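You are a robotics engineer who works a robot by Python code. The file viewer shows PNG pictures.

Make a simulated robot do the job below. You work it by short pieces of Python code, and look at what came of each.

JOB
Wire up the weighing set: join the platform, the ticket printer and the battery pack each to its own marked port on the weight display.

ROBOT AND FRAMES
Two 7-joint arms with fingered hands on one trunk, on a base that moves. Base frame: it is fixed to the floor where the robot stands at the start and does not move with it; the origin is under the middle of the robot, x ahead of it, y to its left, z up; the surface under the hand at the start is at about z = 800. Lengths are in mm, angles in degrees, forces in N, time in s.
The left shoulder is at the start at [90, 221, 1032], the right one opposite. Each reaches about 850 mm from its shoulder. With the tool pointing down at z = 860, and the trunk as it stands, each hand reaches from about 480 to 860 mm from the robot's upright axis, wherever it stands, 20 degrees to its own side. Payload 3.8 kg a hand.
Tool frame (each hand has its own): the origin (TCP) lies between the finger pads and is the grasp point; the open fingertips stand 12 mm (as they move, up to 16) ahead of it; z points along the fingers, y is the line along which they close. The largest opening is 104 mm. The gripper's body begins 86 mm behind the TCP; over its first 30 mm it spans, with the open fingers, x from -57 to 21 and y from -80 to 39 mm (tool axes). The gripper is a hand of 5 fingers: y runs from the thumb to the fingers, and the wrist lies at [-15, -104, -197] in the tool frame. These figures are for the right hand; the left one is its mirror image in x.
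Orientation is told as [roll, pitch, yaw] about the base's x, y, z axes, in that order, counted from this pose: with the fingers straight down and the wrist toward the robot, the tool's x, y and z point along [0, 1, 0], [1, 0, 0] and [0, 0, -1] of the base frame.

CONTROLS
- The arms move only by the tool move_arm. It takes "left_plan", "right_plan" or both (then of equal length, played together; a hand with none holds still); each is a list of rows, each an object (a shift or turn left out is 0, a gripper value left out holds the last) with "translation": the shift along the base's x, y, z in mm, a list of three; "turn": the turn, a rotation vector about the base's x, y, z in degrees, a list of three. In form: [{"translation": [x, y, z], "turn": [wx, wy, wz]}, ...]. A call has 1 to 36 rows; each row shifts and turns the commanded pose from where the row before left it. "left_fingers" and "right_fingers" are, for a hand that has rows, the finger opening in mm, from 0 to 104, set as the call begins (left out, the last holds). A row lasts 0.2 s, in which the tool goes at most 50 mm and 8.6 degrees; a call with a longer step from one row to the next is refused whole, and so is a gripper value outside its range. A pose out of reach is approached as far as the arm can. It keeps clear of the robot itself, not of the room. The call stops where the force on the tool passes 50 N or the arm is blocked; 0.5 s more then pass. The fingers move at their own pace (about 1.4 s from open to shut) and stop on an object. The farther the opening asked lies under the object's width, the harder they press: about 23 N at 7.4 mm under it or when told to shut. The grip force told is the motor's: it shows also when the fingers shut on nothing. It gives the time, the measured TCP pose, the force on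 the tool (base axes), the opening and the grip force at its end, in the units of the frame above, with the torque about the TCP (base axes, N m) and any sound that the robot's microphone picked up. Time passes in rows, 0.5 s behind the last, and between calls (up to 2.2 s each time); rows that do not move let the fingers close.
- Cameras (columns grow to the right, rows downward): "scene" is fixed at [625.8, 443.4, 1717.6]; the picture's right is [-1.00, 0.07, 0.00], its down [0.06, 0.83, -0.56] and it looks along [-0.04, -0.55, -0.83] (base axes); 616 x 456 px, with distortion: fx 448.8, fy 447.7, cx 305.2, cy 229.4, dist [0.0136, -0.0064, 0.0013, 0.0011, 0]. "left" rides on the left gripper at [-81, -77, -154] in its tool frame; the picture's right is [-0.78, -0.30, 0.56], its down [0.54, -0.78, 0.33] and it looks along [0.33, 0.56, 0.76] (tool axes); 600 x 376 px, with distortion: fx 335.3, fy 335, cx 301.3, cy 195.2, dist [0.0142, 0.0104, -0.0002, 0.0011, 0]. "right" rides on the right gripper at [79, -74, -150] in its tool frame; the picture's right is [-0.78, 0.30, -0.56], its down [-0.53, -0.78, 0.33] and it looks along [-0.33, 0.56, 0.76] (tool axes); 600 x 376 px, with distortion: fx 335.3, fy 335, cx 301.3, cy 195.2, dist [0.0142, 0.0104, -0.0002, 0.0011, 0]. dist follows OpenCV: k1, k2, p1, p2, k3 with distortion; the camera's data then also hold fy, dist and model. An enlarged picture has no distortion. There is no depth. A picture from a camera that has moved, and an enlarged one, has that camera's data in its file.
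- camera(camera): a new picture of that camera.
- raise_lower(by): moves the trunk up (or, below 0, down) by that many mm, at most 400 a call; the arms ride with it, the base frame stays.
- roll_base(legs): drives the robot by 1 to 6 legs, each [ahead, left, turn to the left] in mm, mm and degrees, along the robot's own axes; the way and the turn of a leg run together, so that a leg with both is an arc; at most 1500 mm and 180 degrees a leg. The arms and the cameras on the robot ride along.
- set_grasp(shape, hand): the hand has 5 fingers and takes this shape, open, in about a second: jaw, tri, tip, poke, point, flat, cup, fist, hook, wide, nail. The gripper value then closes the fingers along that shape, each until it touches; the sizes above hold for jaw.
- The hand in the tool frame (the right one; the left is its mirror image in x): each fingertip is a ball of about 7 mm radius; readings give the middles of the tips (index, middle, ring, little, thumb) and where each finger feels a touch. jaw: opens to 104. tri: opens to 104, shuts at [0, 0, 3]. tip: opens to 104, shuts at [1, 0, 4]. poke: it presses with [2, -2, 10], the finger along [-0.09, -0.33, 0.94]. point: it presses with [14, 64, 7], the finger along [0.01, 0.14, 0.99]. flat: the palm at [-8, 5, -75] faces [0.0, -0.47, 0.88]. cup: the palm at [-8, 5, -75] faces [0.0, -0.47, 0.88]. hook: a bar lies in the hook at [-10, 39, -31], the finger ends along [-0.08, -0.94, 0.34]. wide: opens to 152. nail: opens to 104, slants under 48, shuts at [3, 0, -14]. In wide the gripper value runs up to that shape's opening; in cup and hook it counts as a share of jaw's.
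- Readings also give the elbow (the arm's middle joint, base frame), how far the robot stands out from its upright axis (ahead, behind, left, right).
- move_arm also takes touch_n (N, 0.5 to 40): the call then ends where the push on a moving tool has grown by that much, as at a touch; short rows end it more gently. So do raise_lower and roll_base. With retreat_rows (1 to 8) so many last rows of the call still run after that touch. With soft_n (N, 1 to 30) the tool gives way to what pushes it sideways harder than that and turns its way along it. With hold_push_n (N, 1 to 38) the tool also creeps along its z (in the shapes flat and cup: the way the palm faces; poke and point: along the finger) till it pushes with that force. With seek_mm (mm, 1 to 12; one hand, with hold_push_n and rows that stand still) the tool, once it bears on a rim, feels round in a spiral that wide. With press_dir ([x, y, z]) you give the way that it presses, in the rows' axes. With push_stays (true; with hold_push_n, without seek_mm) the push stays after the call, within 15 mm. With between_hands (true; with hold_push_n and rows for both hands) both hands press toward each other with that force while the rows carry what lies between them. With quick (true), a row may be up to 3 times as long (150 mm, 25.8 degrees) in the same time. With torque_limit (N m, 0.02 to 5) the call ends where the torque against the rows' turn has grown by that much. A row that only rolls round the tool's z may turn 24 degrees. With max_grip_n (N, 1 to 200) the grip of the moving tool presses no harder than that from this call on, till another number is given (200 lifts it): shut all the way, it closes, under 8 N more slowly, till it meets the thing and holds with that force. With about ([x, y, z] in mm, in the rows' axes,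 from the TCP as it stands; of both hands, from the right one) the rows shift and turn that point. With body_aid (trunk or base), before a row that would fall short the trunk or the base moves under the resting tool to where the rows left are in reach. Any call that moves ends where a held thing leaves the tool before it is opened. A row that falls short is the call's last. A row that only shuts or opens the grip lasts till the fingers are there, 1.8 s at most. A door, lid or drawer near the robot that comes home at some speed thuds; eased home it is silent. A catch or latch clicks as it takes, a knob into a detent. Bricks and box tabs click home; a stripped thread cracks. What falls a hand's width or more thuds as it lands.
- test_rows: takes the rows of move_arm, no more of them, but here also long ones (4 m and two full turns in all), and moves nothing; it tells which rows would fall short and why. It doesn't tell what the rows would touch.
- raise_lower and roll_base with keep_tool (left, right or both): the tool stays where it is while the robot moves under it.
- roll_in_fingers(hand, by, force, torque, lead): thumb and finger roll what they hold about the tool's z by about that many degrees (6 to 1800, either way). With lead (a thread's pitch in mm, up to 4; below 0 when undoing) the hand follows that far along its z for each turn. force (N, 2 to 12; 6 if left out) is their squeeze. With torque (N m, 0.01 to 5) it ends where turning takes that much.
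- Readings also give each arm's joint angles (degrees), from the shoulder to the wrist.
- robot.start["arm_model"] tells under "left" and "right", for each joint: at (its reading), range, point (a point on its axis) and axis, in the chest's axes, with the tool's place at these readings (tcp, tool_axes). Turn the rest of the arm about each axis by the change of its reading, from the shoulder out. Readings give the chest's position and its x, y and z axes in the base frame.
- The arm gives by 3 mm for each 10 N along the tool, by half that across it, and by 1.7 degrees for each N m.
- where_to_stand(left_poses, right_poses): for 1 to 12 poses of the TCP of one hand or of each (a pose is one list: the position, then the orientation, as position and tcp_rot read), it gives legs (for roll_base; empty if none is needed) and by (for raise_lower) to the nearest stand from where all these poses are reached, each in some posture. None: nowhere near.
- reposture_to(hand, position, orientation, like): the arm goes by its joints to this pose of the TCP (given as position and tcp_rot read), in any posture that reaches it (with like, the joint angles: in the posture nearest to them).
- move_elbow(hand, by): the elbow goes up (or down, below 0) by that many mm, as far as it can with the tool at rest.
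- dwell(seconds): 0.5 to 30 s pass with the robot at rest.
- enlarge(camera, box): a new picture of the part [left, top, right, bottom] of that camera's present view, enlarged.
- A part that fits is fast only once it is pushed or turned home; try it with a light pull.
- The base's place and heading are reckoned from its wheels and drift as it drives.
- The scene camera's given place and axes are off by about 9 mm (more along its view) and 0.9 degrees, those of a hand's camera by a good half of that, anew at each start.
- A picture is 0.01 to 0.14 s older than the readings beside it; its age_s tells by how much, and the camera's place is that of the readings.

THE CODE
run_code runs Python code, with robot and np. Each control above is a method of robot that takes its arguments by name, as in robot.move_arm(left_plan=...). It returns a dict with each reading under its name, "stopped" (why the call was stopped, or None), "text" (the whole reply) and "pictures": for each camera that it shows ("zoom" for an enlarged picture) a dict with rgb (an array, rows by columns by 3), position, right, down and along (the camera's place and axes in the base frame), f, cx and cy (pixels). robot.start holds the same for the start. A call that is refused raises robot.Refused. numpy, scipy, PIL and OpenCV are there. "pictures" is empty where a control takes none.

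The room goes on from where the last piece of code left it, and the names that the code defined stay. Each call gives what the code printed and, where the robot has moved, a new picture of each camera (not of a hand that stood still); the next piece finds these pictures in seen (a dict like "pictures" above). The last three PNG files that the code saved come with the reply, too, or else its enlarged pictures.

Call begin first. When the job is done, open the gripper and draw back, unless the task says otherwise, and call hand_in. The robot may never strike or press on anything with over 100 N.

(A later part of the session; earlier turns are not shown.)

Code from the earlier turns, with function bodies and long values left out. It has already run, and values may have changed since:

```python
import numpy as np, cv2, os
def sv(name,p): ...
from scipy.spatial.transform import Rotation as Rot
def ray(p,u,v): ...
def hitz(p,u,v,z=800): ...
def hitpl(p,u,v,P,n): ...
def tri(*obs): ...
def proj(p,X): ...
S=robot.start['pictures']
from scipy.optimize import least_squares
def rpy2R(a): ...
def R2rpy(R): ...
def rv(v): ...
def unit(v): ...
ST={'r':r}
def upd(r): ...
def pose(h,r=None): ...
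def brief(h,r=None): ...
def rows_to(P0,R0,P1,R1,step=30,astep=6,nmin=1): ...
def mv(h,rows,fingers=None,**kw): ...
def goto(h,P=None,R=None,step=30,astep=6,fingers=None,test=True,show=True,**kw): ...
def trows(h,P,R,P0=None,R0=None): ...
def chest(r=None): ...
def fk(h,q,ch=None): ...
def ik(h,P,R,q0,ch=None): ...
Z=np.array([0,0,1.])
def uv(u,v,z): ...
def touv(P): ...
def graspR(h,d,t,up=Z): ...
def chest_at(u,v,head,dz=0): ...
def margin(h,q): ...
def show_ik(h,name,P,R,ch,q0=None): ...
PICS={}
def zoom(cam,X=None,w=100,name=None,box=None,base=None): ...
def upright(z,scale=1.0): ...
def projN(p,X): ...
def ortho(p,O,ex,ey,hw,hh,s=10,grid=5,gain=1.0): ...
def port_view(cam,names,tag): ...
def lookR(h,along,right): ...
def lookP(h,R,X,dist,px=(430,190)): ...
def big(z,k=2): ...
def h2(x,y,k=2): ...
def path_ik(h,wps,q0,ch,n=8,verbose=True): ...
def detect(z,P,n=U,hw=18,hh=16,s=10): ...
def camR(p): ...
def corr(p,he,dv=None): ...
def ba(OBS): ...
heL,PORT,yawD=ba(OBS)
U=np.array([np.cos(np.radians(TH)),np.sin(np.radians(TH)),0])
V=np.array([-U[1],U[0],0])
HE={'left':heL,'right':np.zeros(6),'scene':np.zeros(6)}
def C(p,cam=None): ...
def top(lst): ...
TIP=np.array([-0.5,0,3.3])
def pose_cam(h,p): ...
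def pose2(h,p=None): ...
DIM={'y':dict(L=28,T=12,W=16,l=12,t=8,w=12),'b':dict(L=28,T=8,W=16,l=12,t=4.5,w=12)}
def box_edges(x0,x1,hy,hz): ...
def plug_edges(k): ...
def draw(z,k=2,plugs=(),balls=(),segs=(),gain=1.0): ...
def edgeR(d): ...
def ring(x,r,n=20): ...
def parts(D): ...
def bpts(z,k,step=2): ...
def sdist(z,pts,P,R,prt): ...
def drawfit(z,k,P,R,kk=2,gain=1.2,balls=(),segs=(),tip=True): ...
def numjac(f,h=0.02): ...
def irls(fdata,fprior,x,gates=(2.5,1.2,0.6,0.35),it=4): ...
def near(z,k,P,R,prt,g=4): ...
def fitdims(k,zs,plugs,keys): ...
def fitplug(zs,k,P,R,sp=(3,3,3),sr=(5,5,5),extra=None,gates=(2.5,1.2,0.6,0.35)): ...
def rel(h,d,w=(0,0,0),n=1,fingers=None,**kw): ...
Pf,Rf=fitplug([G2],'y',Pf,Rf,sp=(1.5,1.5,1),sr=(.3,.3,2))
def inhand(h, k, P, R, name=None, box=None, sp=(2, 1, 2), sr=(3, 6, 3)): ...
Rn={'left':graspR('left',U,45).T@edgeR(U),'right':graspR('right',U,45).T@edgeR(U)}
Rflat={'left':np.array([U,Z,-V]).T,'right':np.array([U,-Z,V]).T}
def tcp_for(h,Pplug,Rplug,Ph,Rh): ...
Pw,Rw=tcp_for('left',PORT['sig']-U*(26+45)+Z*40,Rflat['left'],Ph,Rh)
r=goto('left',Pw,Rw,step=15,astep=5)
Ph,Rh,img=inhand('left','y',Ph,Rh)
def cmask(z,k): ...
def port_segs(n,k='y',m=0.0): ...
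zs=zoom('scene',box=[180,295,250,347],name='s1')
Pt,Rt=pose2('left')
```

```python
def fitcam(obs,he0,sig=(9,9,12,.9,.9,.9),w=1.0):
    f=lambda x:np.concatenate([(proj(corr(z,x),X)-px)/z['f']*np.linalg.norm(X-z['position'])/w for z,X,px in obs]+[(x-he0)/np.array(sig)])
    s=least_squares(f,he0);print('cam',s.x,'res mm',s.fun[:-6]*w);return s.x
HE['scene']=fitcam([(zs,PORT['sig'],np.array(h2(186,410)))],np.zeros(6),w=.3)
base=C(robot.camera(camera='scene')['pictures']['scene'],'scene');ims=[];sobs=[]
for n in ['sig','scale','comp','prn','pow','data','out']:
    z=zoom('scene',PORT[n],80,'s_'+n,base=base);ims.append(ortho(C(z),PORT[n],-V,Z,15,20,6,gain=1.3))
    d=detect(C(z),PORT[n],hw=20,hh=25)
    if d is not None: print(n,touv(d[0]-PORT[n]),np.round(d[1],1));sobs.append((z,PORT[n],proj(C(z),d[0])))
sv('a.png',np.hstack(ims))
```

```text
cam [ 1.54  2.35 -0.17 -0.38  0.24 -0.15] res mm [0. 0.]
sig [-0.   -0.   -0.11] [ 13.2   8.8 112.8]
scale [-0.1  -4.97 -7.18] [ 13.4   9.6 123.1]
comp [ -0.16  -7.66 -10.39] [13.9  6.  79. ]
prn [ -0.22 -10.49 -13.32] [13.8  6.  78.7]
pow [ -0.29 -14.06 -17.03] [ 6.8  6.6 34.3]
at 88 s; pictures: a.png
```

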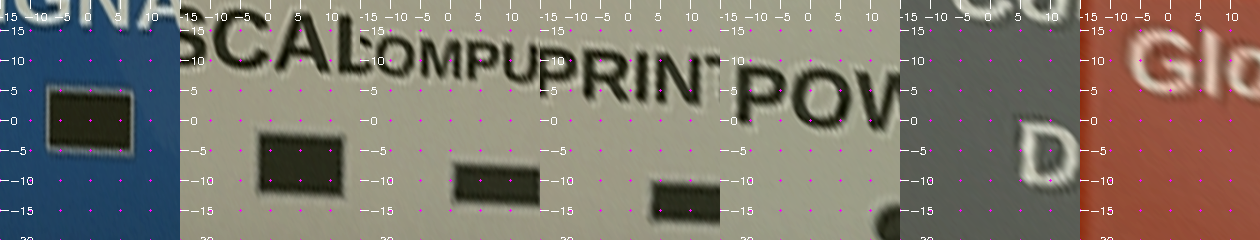

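```python
HE['scene']=fitcam(sobs,np.zeros(6),w=.4)
ims=[]
for n in ['data','out']:
    z=PICS['s_'+n];ims.append(ortho(C(z),PORT[n],-V,Z,15,20,6,gain=1.3))
    d=detect(C(z),PORT[n],hw=20,hh=25)
    if d is not None: print(n,touv(d[0]-PORT[n]),np.round(d[1],1))
sv('c.png',np.hstack(ims))
def shift_to(z,X,px):
    # slide the camera sideways so that X falls on px
    o,d=ray(z,*px);q=dict(z);v=X-o;q['position']=o+(v-d*(v@d));return q
def both(h,k,Ph,Rh,port=None,w=70,show=True,sp=(2,2,2),sr=(4,4,4),others=()):
    box=[235,195,375,325] if h=='left' else [225,195,365,325]
    z=zoom(h,box=box,name='own');Pt,Rt=pose_cam(h,z);G=C(z)
    P,R=Pt+Rt@Ph,Rt@Rh
    s=C(zoom('scene',P+R[:,0]*15,w,'scn',base=C(S['scene'],'scene')));zs=[G,s]+list(others)
    prt=parts(DIM[k]);pp=[near(q,k,P,R,prt,4) for q in zs];n=len(zs)
    PRf=lambda x:(P+R@x[:3],R@rv(x[3:6]))
    def cams(x):
        out=[G]
        for i,q in enumerate(zs[1:]):
            q=dict(q);q['position']=q['position']+x[6+3*i:9+3*i];out.append(q)
        return out
    fd=lambda x:[sdist(q,p,*PRf(x),prt) for q,p in zip(cams(x),pp) if len(p)>5]
    fp=lambda x:np.r_[x[:3]/np.array(sp),x[3:6]/np.array(sr),x[6:]/0.8]
    x,sd,st=irls(fd,fp,np.zeros(3+3*n),(3,1.5,.7,.4));print('fit dx',x,'sd',sd[:6],st)
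    Pf,Rf=PRf(x);cs=cams(x)
    segs=port_segs(port,k) if port and k!='r' else ()
    if show:
        sv('a.png',drawfit(cs[0],k,Pf,Rf,segs=segs));sv('b.png',drawfit(cs[1],k,Pf,Rf,segs=segs))
    tip=Pf+Rf[:,0]*(DIM[k]['L']/2+DIM[k]['l'])
    if port: print('tip-port own',touv(tip-PORT[port]),'scene',touv(tip-x[6:9]-PORT[port]))
    print('plug dir',touv(Rf[:,0]),'thin axis',touv(Rf[:,1]))
    return Rt.T@(Pf-Pt),Rt.T@Rf,Pf,Rf,Pf-x[6:9]
Ph,Rh,Pf,Rf,Ps=both('left','y',Ph,Rh,'sig');print(Ph,Rot.from_matrix(Rn['left'].T@Rh).as_rotvec(degrees=True))
```

```text
cam [ 1.13  4.27  9.86 -0.15 -0.07 -1.09] res mm [ 0.01 -0.15  0.05  0.17 -0.01  0.13  0.05  0.06 -0.1  -0.2 ]
data [-0.01 -0.25 -1.99] [12.1  5.8 57.2]
out [ 0.03  1.33 -1.29] [ 6.1  6.4 29.3]
fit dx [-0.01  0.44  0.    0.71  0.11  1.1   0.29 -0.37 -0.05] sd [0.39 0.19 0.14 0.6  0.14 0.27] [(129, 0.15), (154, 0.13)]
tip-port own [-44.6   -2.9   38.43] scene [-45.    -2.64  38.48]
plug dir [ 1.   -0.03 -0.07] thin axis [ 0.07 -0.06  1.  ]
[-2.39  0.94  1.98] [ 5.18 -3.65 -2.68]
at 88 s; pictures: c.png, a.png, b.png
```

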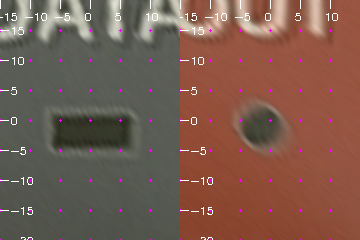

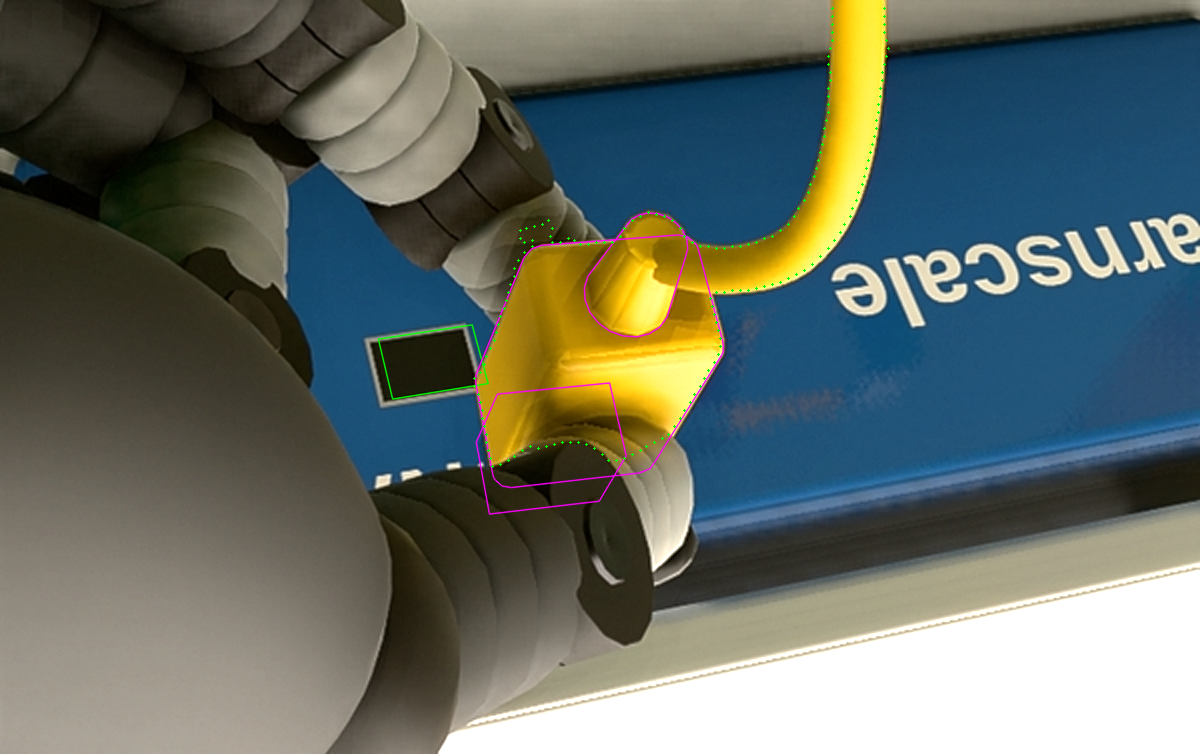

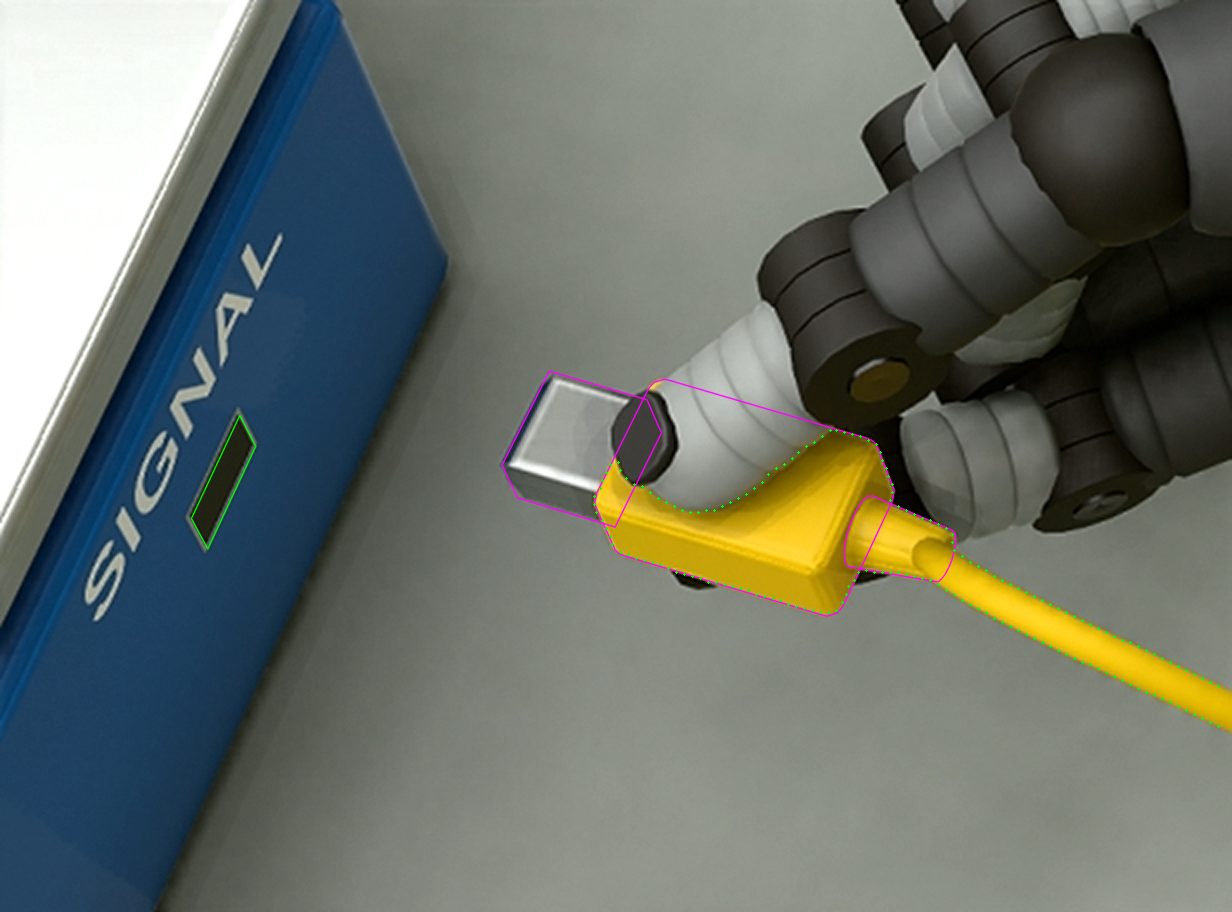

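```python
def move_plug(h,k,Pf,Rf,Ph,Rh,tip_goal,Rgoal,n=None,step=4,**kw):
    Rt=Rf@Rh.T;Pt=Pf-Rt@Ph
    Pg,Rg=tcp_for(h,tip_goal-Rgoal[:,0]*(DIM[k]['L']/2+DIM[k]['l']),Rgoal,Ph,Rh)
    d=Pg-Pt;w=Rot.from_matrix(Rg@Rt.T).as_rotvec(degrees=True)
    n=n or int(max(1,np.ceil(np.linalg.norm(d)/step),np.ceil(np.linalg.norm(w)/2)))
    print('move',touv(d),'turn',touv(w));r=rel(h,d,w,n,**kw);brief(h);return r
r=move_plug('left','y',Ps,Rf,Ph,Rh,PORT['sig']-U*12,Rflat['left'],touch_n=3)
Ph,Rh,Pf,Rf,Ps=both('left','y',Ph,Rh,'sig');print(Ph,Rot.from_matrix(Rn['left'].T@Rh).as_rotvec(degrees=True))
```

```text
move [ 32.93   2.06 -40.16] turn [-3.14 -4.11  1.56]
left t 91.1 stop: None P [793.9, 87.3, 846.1] rpy [71.2, 84.3, -80.0] F [0.1, 0.6, 0.1] w 11.6 gf 10.4 q [86.0, 32.3, -73.5, 81.0, 21.0, -92.9, -83.9] elb [472.9, 280.7, 950.9]
    {'left_touch': [[-0.7, 5.7, 3.2], None, None, None, [-0.7, -5.9, 2.5]]}
fit dx [-0.38  0.25 -0.11 -0.87 -0.04  1.08  0.93 -0.75 -0.05] sd [0.39 0.2  0.14 0.6  0.14 0.27] [(128, 0.14), (156, 0.14)]
tip-port own [-11.57  -0.01   0.64] scene [-12.71   0.38   0.69]
plug dir [ 1.   -0.    0.02] thin axis [-0.02  0.01  1.  ]
[-2.72  0.66  1.8 ] [ 4.27 -3.71 -1.63]
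at 91 s; pictures: scene, left, a.png, b.png
```

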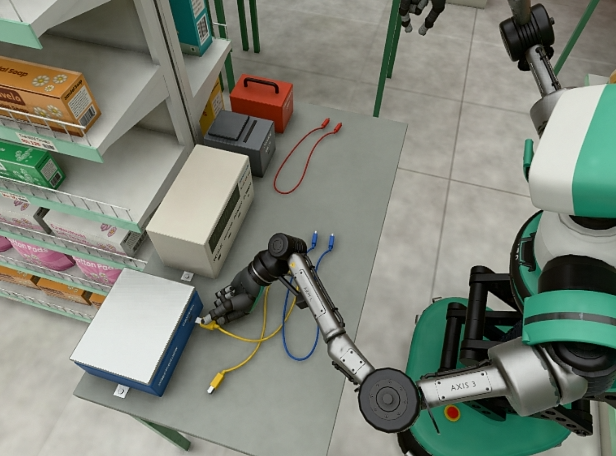

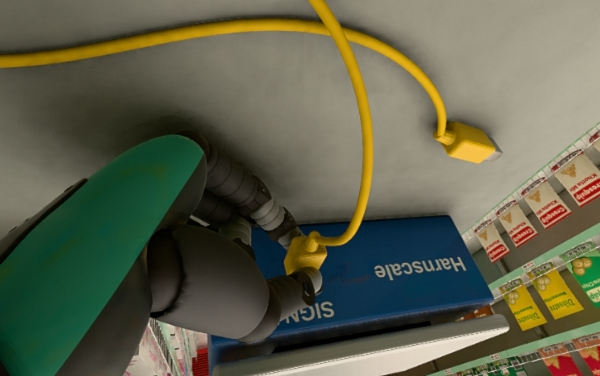

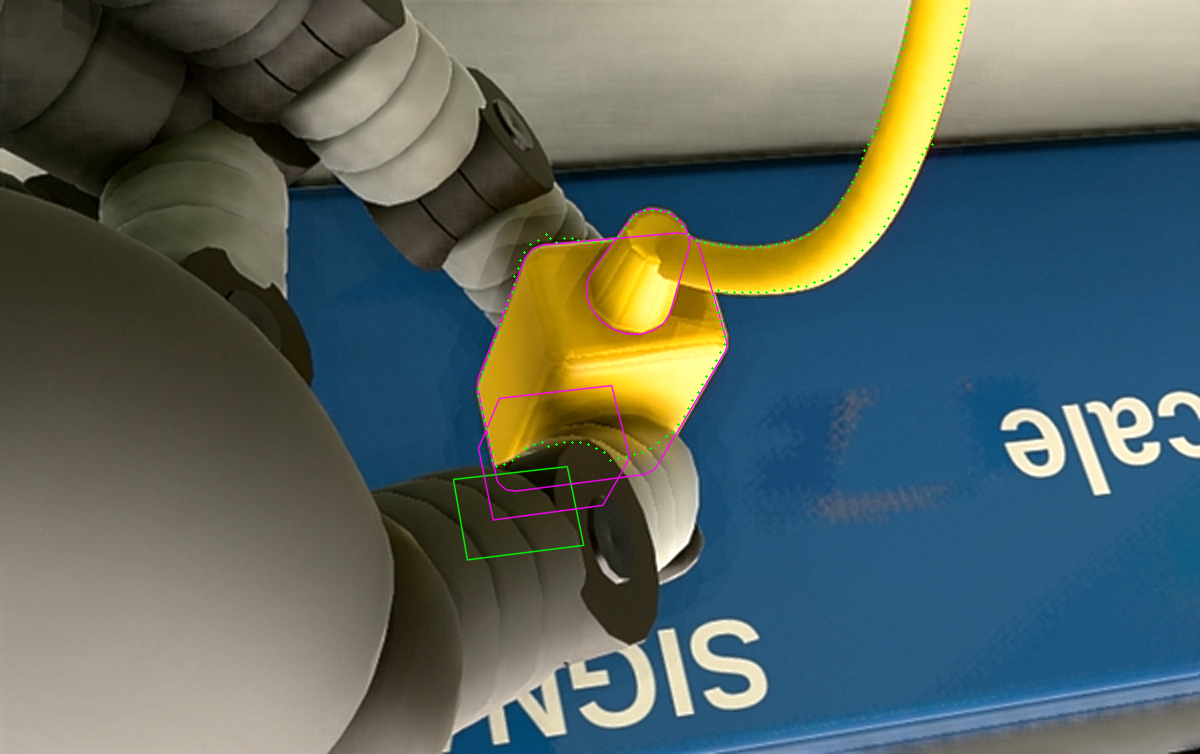

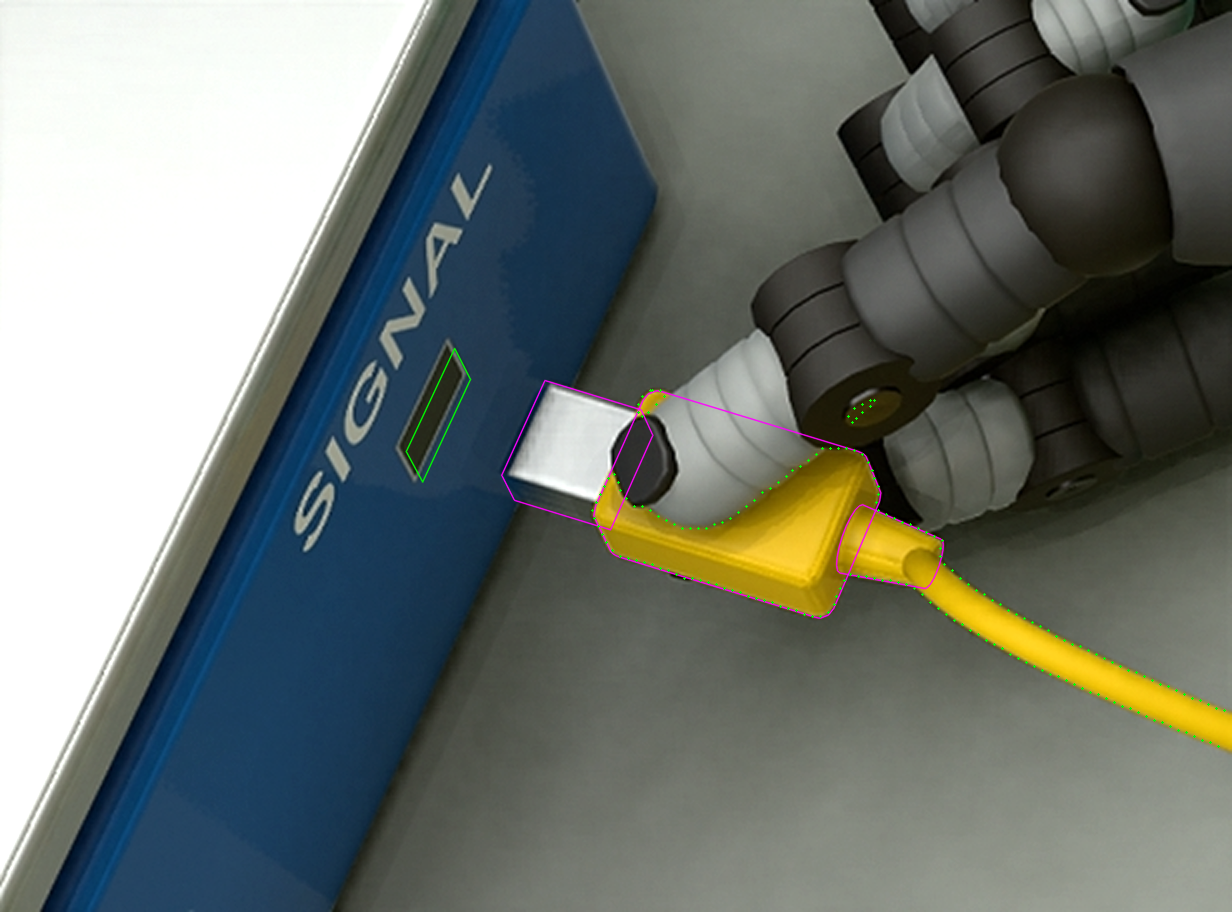

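```python
r=rel('left',-0.3*V-0.3*Z+4*U,n=2)
r=rel('left',U*13,n=13,touch_n=3);brief('left');print(touv(np.array(r['left_contact_force'])))
Ph,Rh,Pf,Rf,Ps=both('left','y',Ph,Rh,'sig');print(Ph,Rot.from_matrix(Rn['left'].T@Rh).as_rotvec(degrees=True))
```

```text
left t 94.9 stop: None P [808.5, 81.6, 845.1] rpy [71.4, 84.4, -80.0] F [-0.2, -0.3, 0.0] w 11.8 gf 10.9 q [86.8, 29.7, -73.5, 75.9, 20.8, -90.8, -85.2] elb [474.6, 268.2, 954.6]
    {'left_touch': [[-2.1, 5.3, 2.9], None, None, None, [-1.6, -6.9, 2.6]]}
[-0.09 -0.35  0.  ]
fit dx [-0.72  0.41 -0.29  3.57  1.42 -4.   -0.47  0.2  -0.64] sd [0.39 0.21 0.15 0.59 0.15 0.27] [(123, 0.15), (144, 0.15)]
tip-port own [ 1.67  0.   -1.85] scene [ 2.17 -0.03 -1.21]
plug dir [ 1.    0.02 -0.05] thin axis [ 0.05 -0.05  1.  ]
[-3.43  0.21  1.53] [ 7.99 -2.19 -5.46]
at 95 s; pictures: scene, left, a.png, b.png
```

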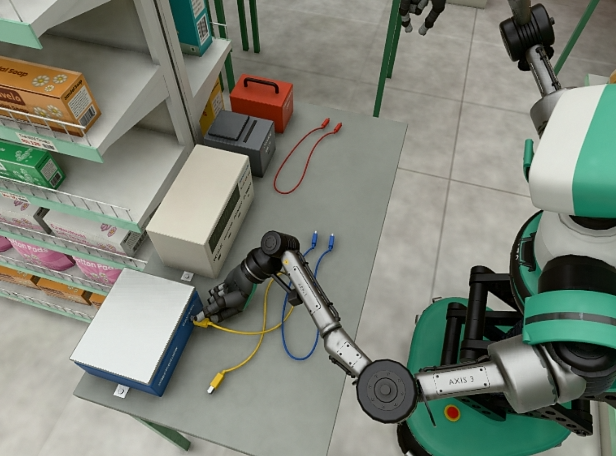

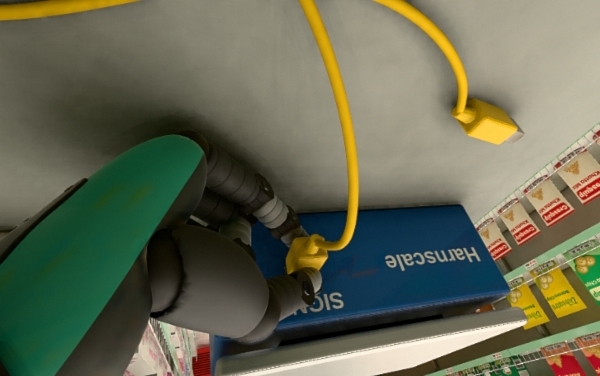

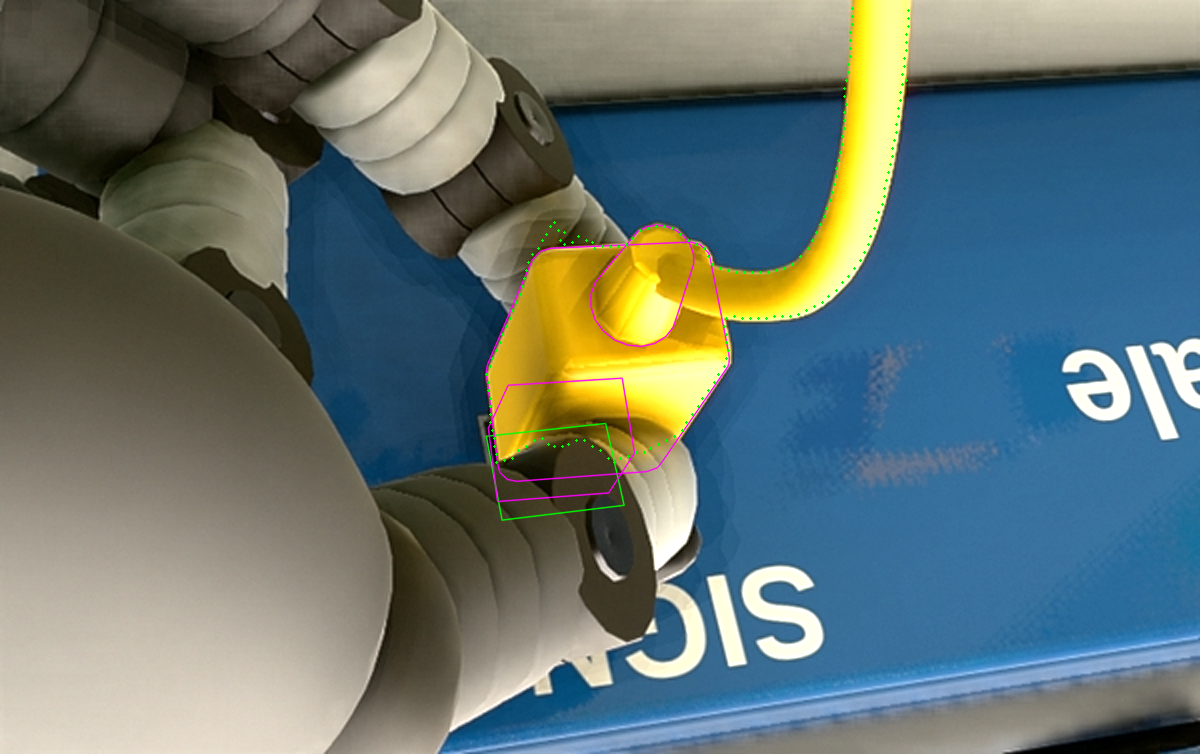

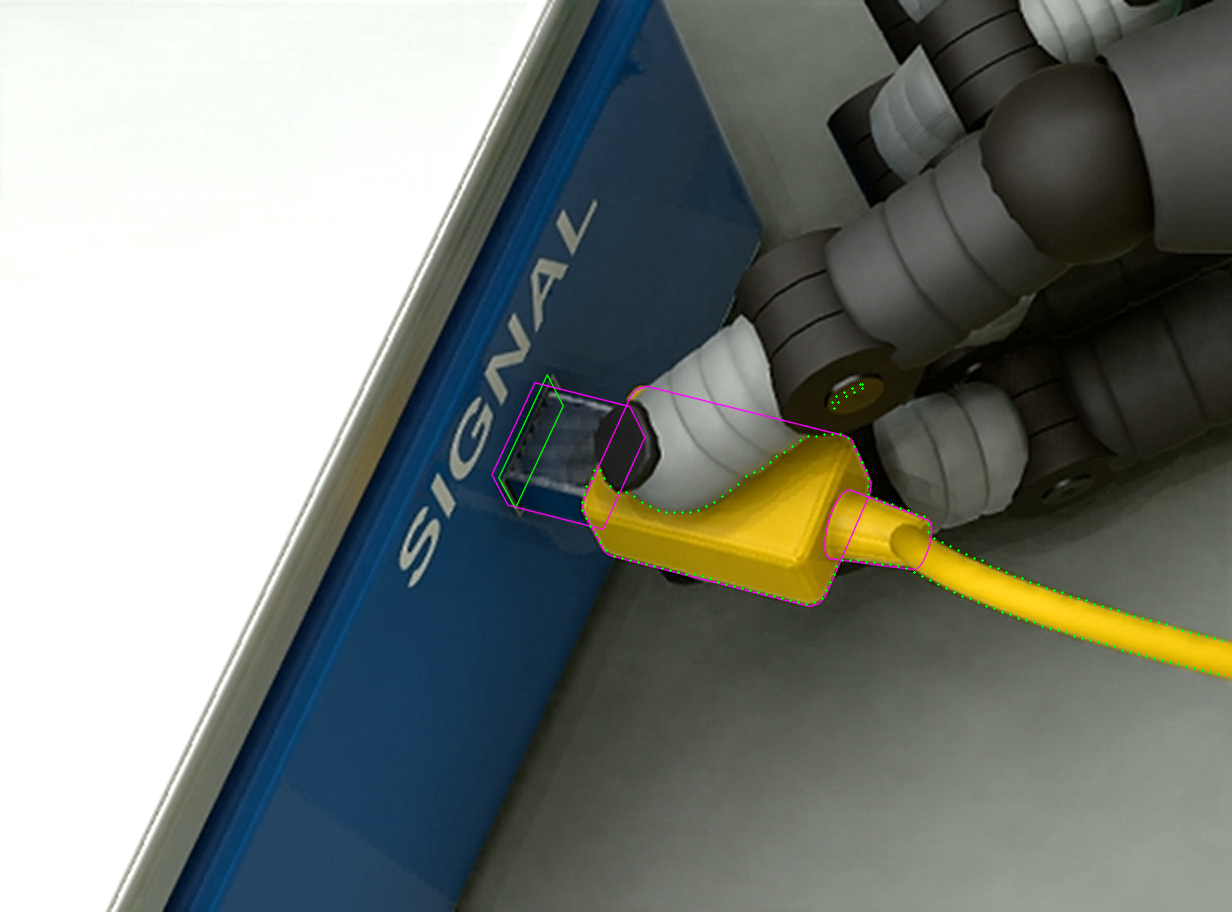

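```python
def F(h):
    r=ST['r'];return touv(np.array(r.get(h+'_mean force',r[h+'_contact_force'])))
r=rel('left',-0.8*Z+1*U,n=1)
r=rel('left',U*6,n=8,touch_n=4);brief('left');print(F('left'))
Ph,Rh,Pf,Rf,Ps=both('left','y',Ph,Rh,'sig');print(Ph,Rot.from_matrix(Rn['left'].T@Rh).as_rotvec(degrees=True))
```

```text
left t 96.8 stop: stopped in row 3 (left hand): the force on the tool changed by as much as was asked; the commanded pose now lies on the row's line, as far along as the tool got P [810.7, 81.1, 843.7] rpy [71.7, 84.2, -79.4] F [-1.2, 0.3, 0.4] w 12.6 gf 16.1 q [86.7, 29.5, -73.5, 75.4, 20.7, -90.4, -85.2] elb [473.1, 271.9, 952.3]
    {'left_touch': [[-0.8, 6.3, 3.7], None, None, None, [-1.5, -7.5, 2.3]]}
[-1.23 -0.12  0.4 ]
fit dx [-0.63  0.11  0.77 -2.61 -0.34  3.53  0.37 -0.78 -0.09] sd [0.42 0.2  0.13 0.58 0.14 0.28] [(136, 0.15), (149, 0.16)]
tip-port own [ 3.55 -0.58 -0.56] scene [ 2.94  0.03 -0.47]
plug dir [1.   0.02 0.01] thin axis [-0.01 -0.    1.  ]
[-3.36  0.14  0.53] [ 5.29 -2.65 -2.01]
at 97 s; pictures: scene, a.png, b.png
```

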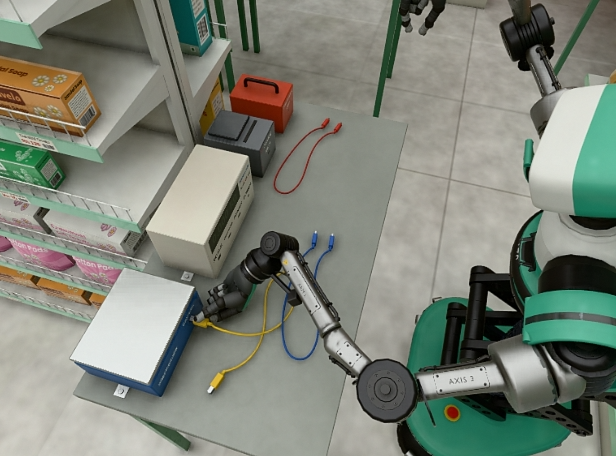

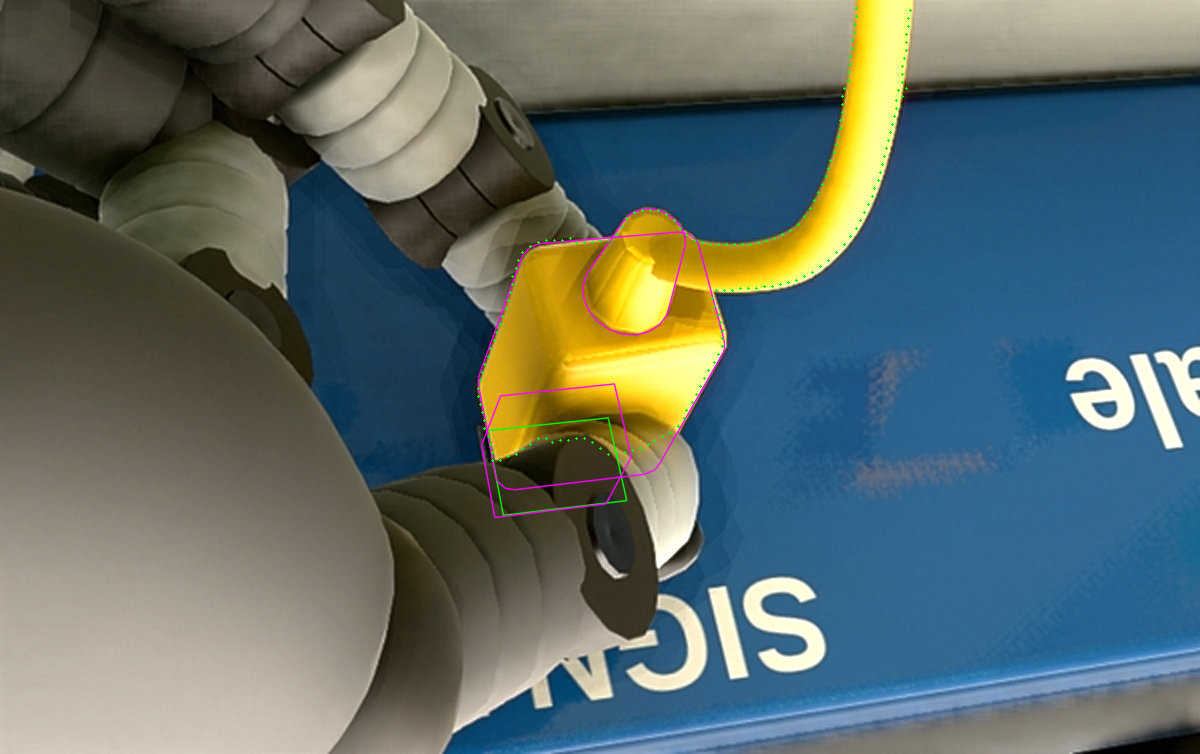

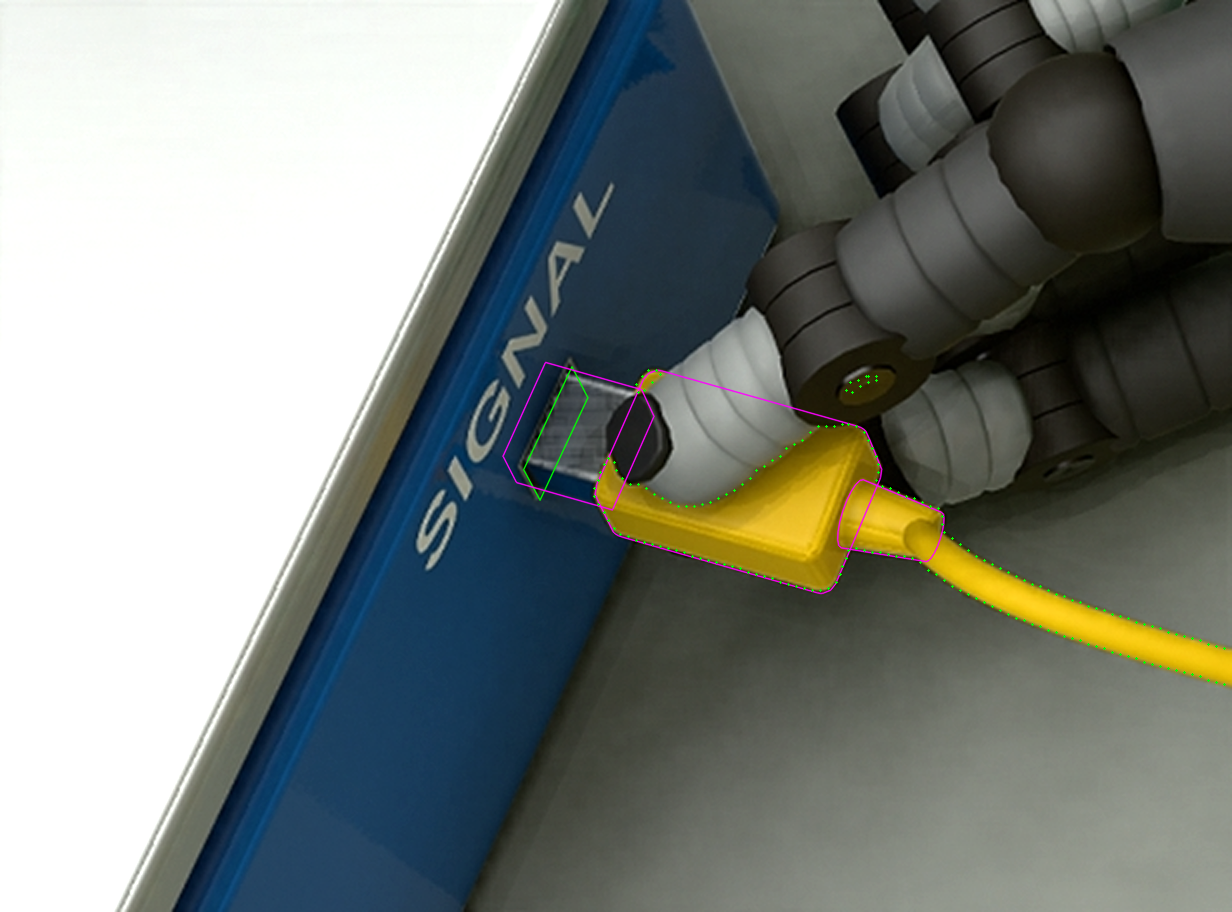

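```python
r=rel('left',U*11,n=14,touch_n=12);brief('left');print(F('left'));print([l for l in r['text'].split('\n') if not l.startswith(('right','left_','chest','trunk','robot','stands'))])
Ph,Rh,Pf,Rf,Ps=both('left','y',Ph,Rh,'sig');print(Ph,Rot.from_matrix(Rn['left'].T@Rh).as_rotvec(degrees=True))
```

```text
left t 100.0 stop: None P [815.1, 79.1, 844.7] rpy [70.5, 84.3, -80.4] F [-12.3, 3.8, 1.0] w 11.6 gf 22.9 q [87.2, 27.8, -73.5, 72.0, 20.7, -89.4, -85.9] elb [474.2, 256.0, 954.3]
    {'left_touch': [[-1.9, 5.9, 3.1], None, None, None, [-2.1, -6.1, 2.4]]}
[-12.86  -0.59   1.  ]
['t: 100.0', "left joints allow a turn about the tool's z of: [50.0, -200.0]"]
fit dx [-1.05 -0.39 -1.04  0.4  -2.83  1.12  0.04 -1.32  0.1 ] sd [0.4  0.22 0.14 0.63 0.15 0.27] [(134, 0.15), (135, 0.16)]
tip-port own [ 8.58 -1.78 -1.68] scene [ 8.1  -0.55 -1.78]
plug dir [ 1.   -0.03  0.03] thin axis [-0.03 -0.01  1.  ]
[-4.86  0.39  0.6 ] [ 5.61 -5.53 -1.02]
at 100 s; pictures: scene, left, a.png, b.png
```

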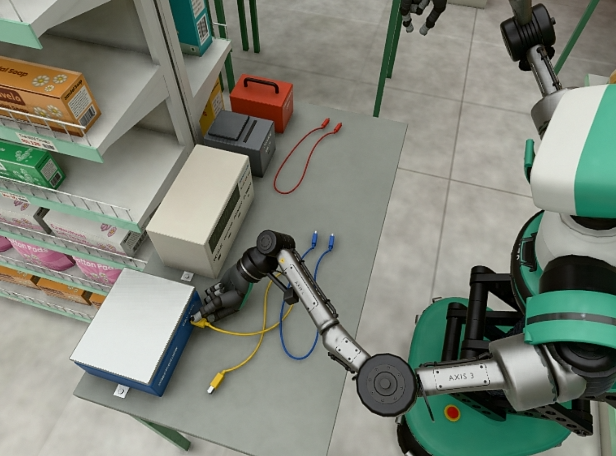

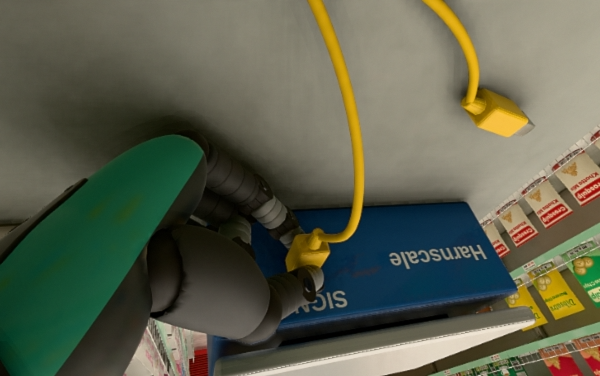

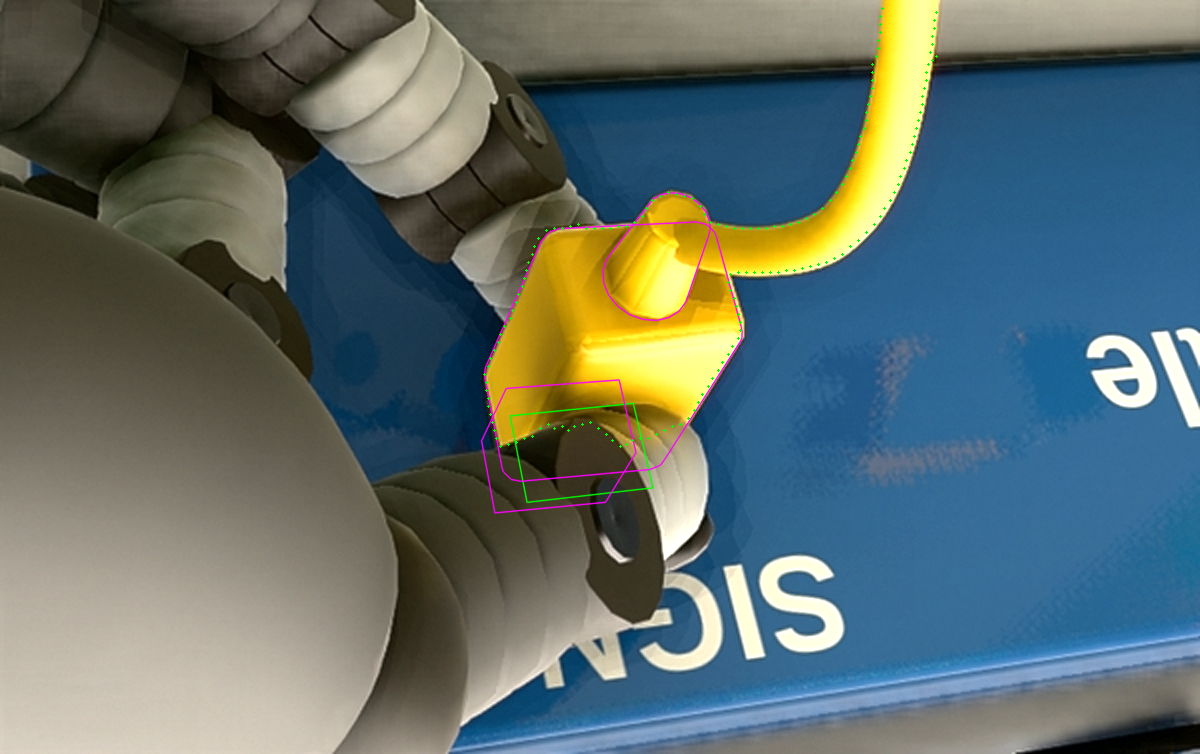

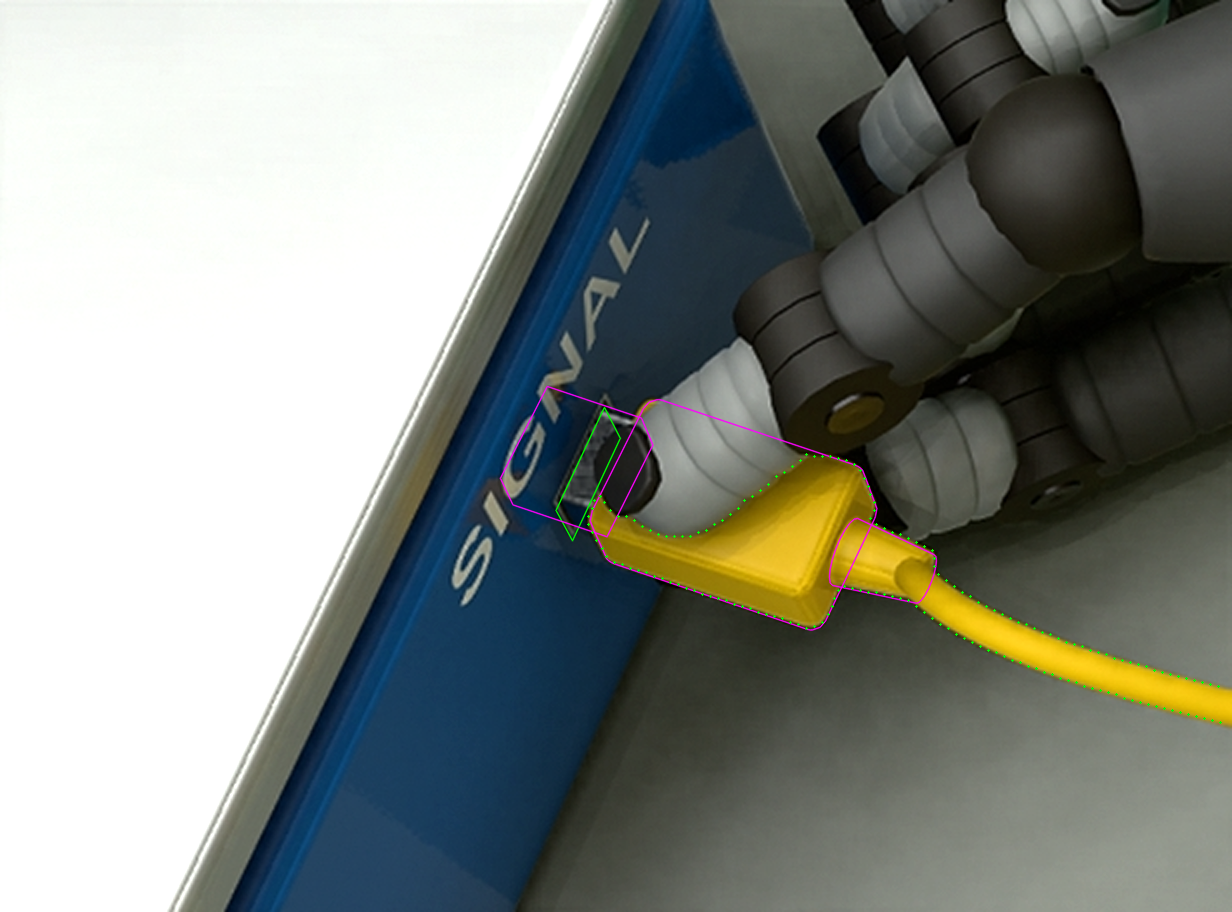

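```python
def extra_text(r): return [l for l in r['text'].split('\n') if not l.startswith(('right','left_','chest','trunk','robot','stands','t:','left joints'))]
for i in range(3):
    r=rel('left',U*2+(0.25*Z-0.25*V),n=3,touch_n=8);print(F('left'),touv(pose('left')[0]),r['left_grasp_force'],extra_text(r))
    if F('left')[0]<-20: break
Ph,Rh,Pf,Rf,Ps=both('left','y',Ph,Rh,'sig');print(Ph,Rot.from_matrix(Rn['left'].T@Rh).as_rotvec(degrees=True))
```

```text
[-9.66 -0.61  0.  ] [743.49 349.72 843.8 ] 23.3 ['heard: snap']
[-11.16  -1.47  -0.3 ] [745.13 351.06 844.7 ] 23.0 []
[-16.18  -0.83  -1.  ] [745.77 350.76 844.7 ] 22.2 []
fit dx [-0.4   0.07  0.05 -2.14  1.11 -0.64  0.06 -1.27 -0.06] sd [0.38 0.21 0.15 0.57 0.14 0.26] [(125, 0.11), (135, 0.14)]
tip-port own [12.65 -1.02 -0.47] scene [12.16  0.15 -0.41]
plug dir [ 1.   -0.    0.01] thin axis [-0.01  0.03  1.  ]
[-5.13  0.32  0.3 ] [ 3.51 -4.37 -1.71]
at 103 s; pictures: scene, left, a.png, b.png
```

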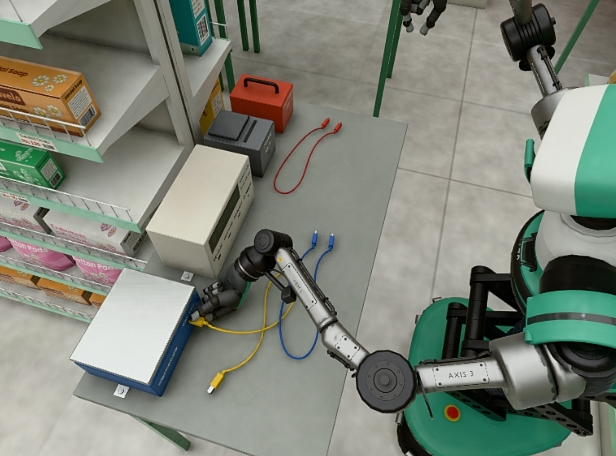

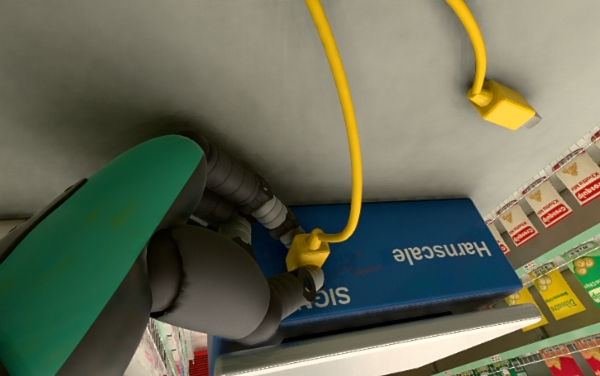

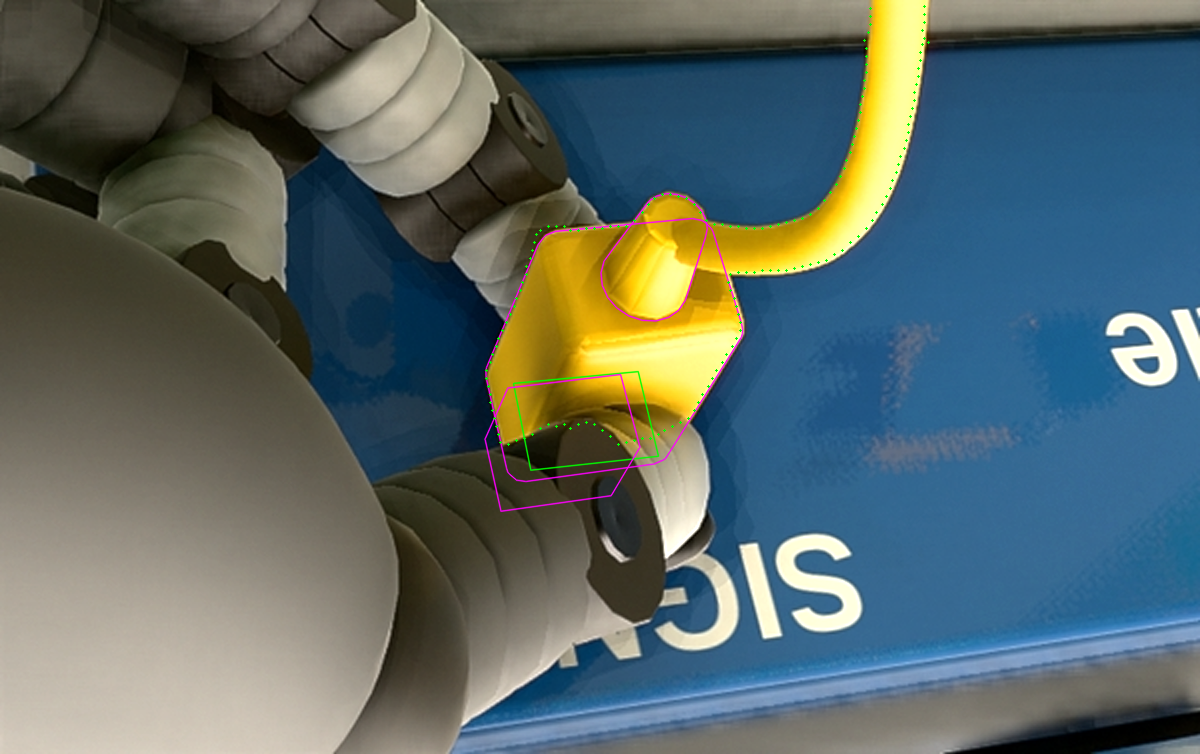

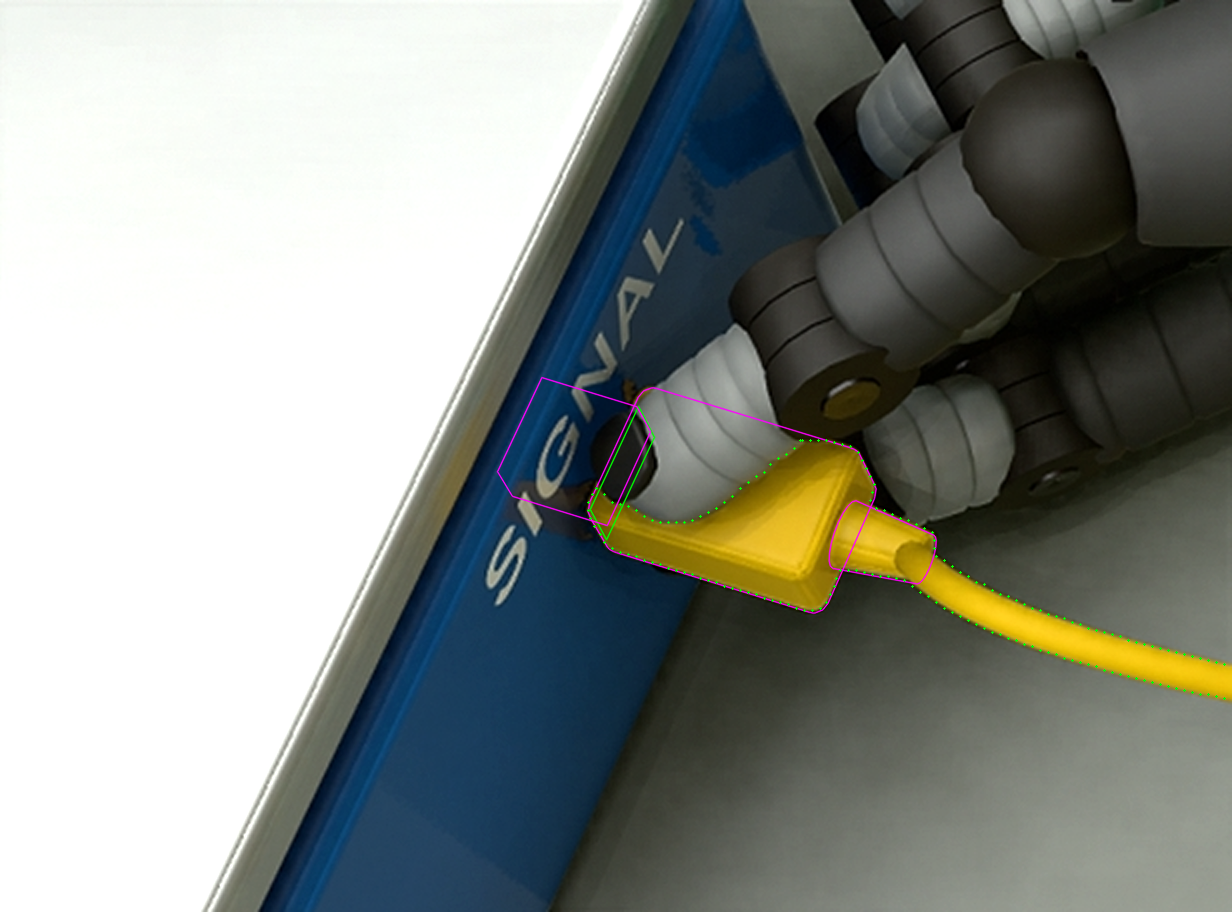

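```python
def ease(h,goal=0.0):
    for i in range(8):
        r=mv(h,[{}]*3);f=F(h)
        print('  F',f,touv(pose(h)[0]),extra_text(r))
        if abs(f[0]-goal)<0.9: break
        r=rel(h,U*np.clip((f[0]-goal)/3.2,-3,3),n=2)
        if extra_text(r): print(extra_text(r))
ease('left',2.5)
Ph,Rh,Pf,Rf,Ps=both('left','y',Ph,Rh,'sig',show=False)
ease('left',0)
r=mv('left',[{}]*4,fingers=22);brief('left')
```

```text
F [-15.91  -0.63  -0.42] [745.77 350.76 844.7 ] []
  F [-9.89 -0.87 -0.56] [745.3  350.91 844.8 ] []
  F [-3.92 -0.17 -0.47] [744.6  351.08 844.8 ] []
  F [-0.79  1.28 -0.89] [742.98 351.13 845.2 ] []
  F [ 2.32  0.1  -0.61] [742.32 350.9  845.2 ] []
fit dx [ 2.11  0.13  0.8   0.91  0.75 -0.9  -0.05 -0.65 -0.25] sd [0.38 0.21 0.15 0.63 0.14 0.26] [(123, 0.12), (143, 0.15)]
tip-port own [12.06 -0.34 -0.47] scene [11.88  0.28 -0.22]
plug dir [ 1.  0. -0.] thin axis [0.   0.01 1.  ]
  F [ 1.33  0.4  -0.91] [742.58 350.78 845.3 ] []
  F [-1.44  1.35 -1.26] [742.85 351.2  846.1 ] []
  F [0.45 0.88 0.63] [742.83 350.97 845.4 ] []
left t 116.1 stop: None P [817.6, 78.5, 845.1] rpy [70.5, 84.2, -80.6] F [0.31, 0.05, -0.06] w 22.9 gf 0.1 q [87.2, 28.0, -73.3, 72.4, 20.6, -89.4, -86.1] elb [476.1, 260.0, 954.7]
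at 116 s; pictures: scene, left, 183_zoom.png, 184_zoom.png
```

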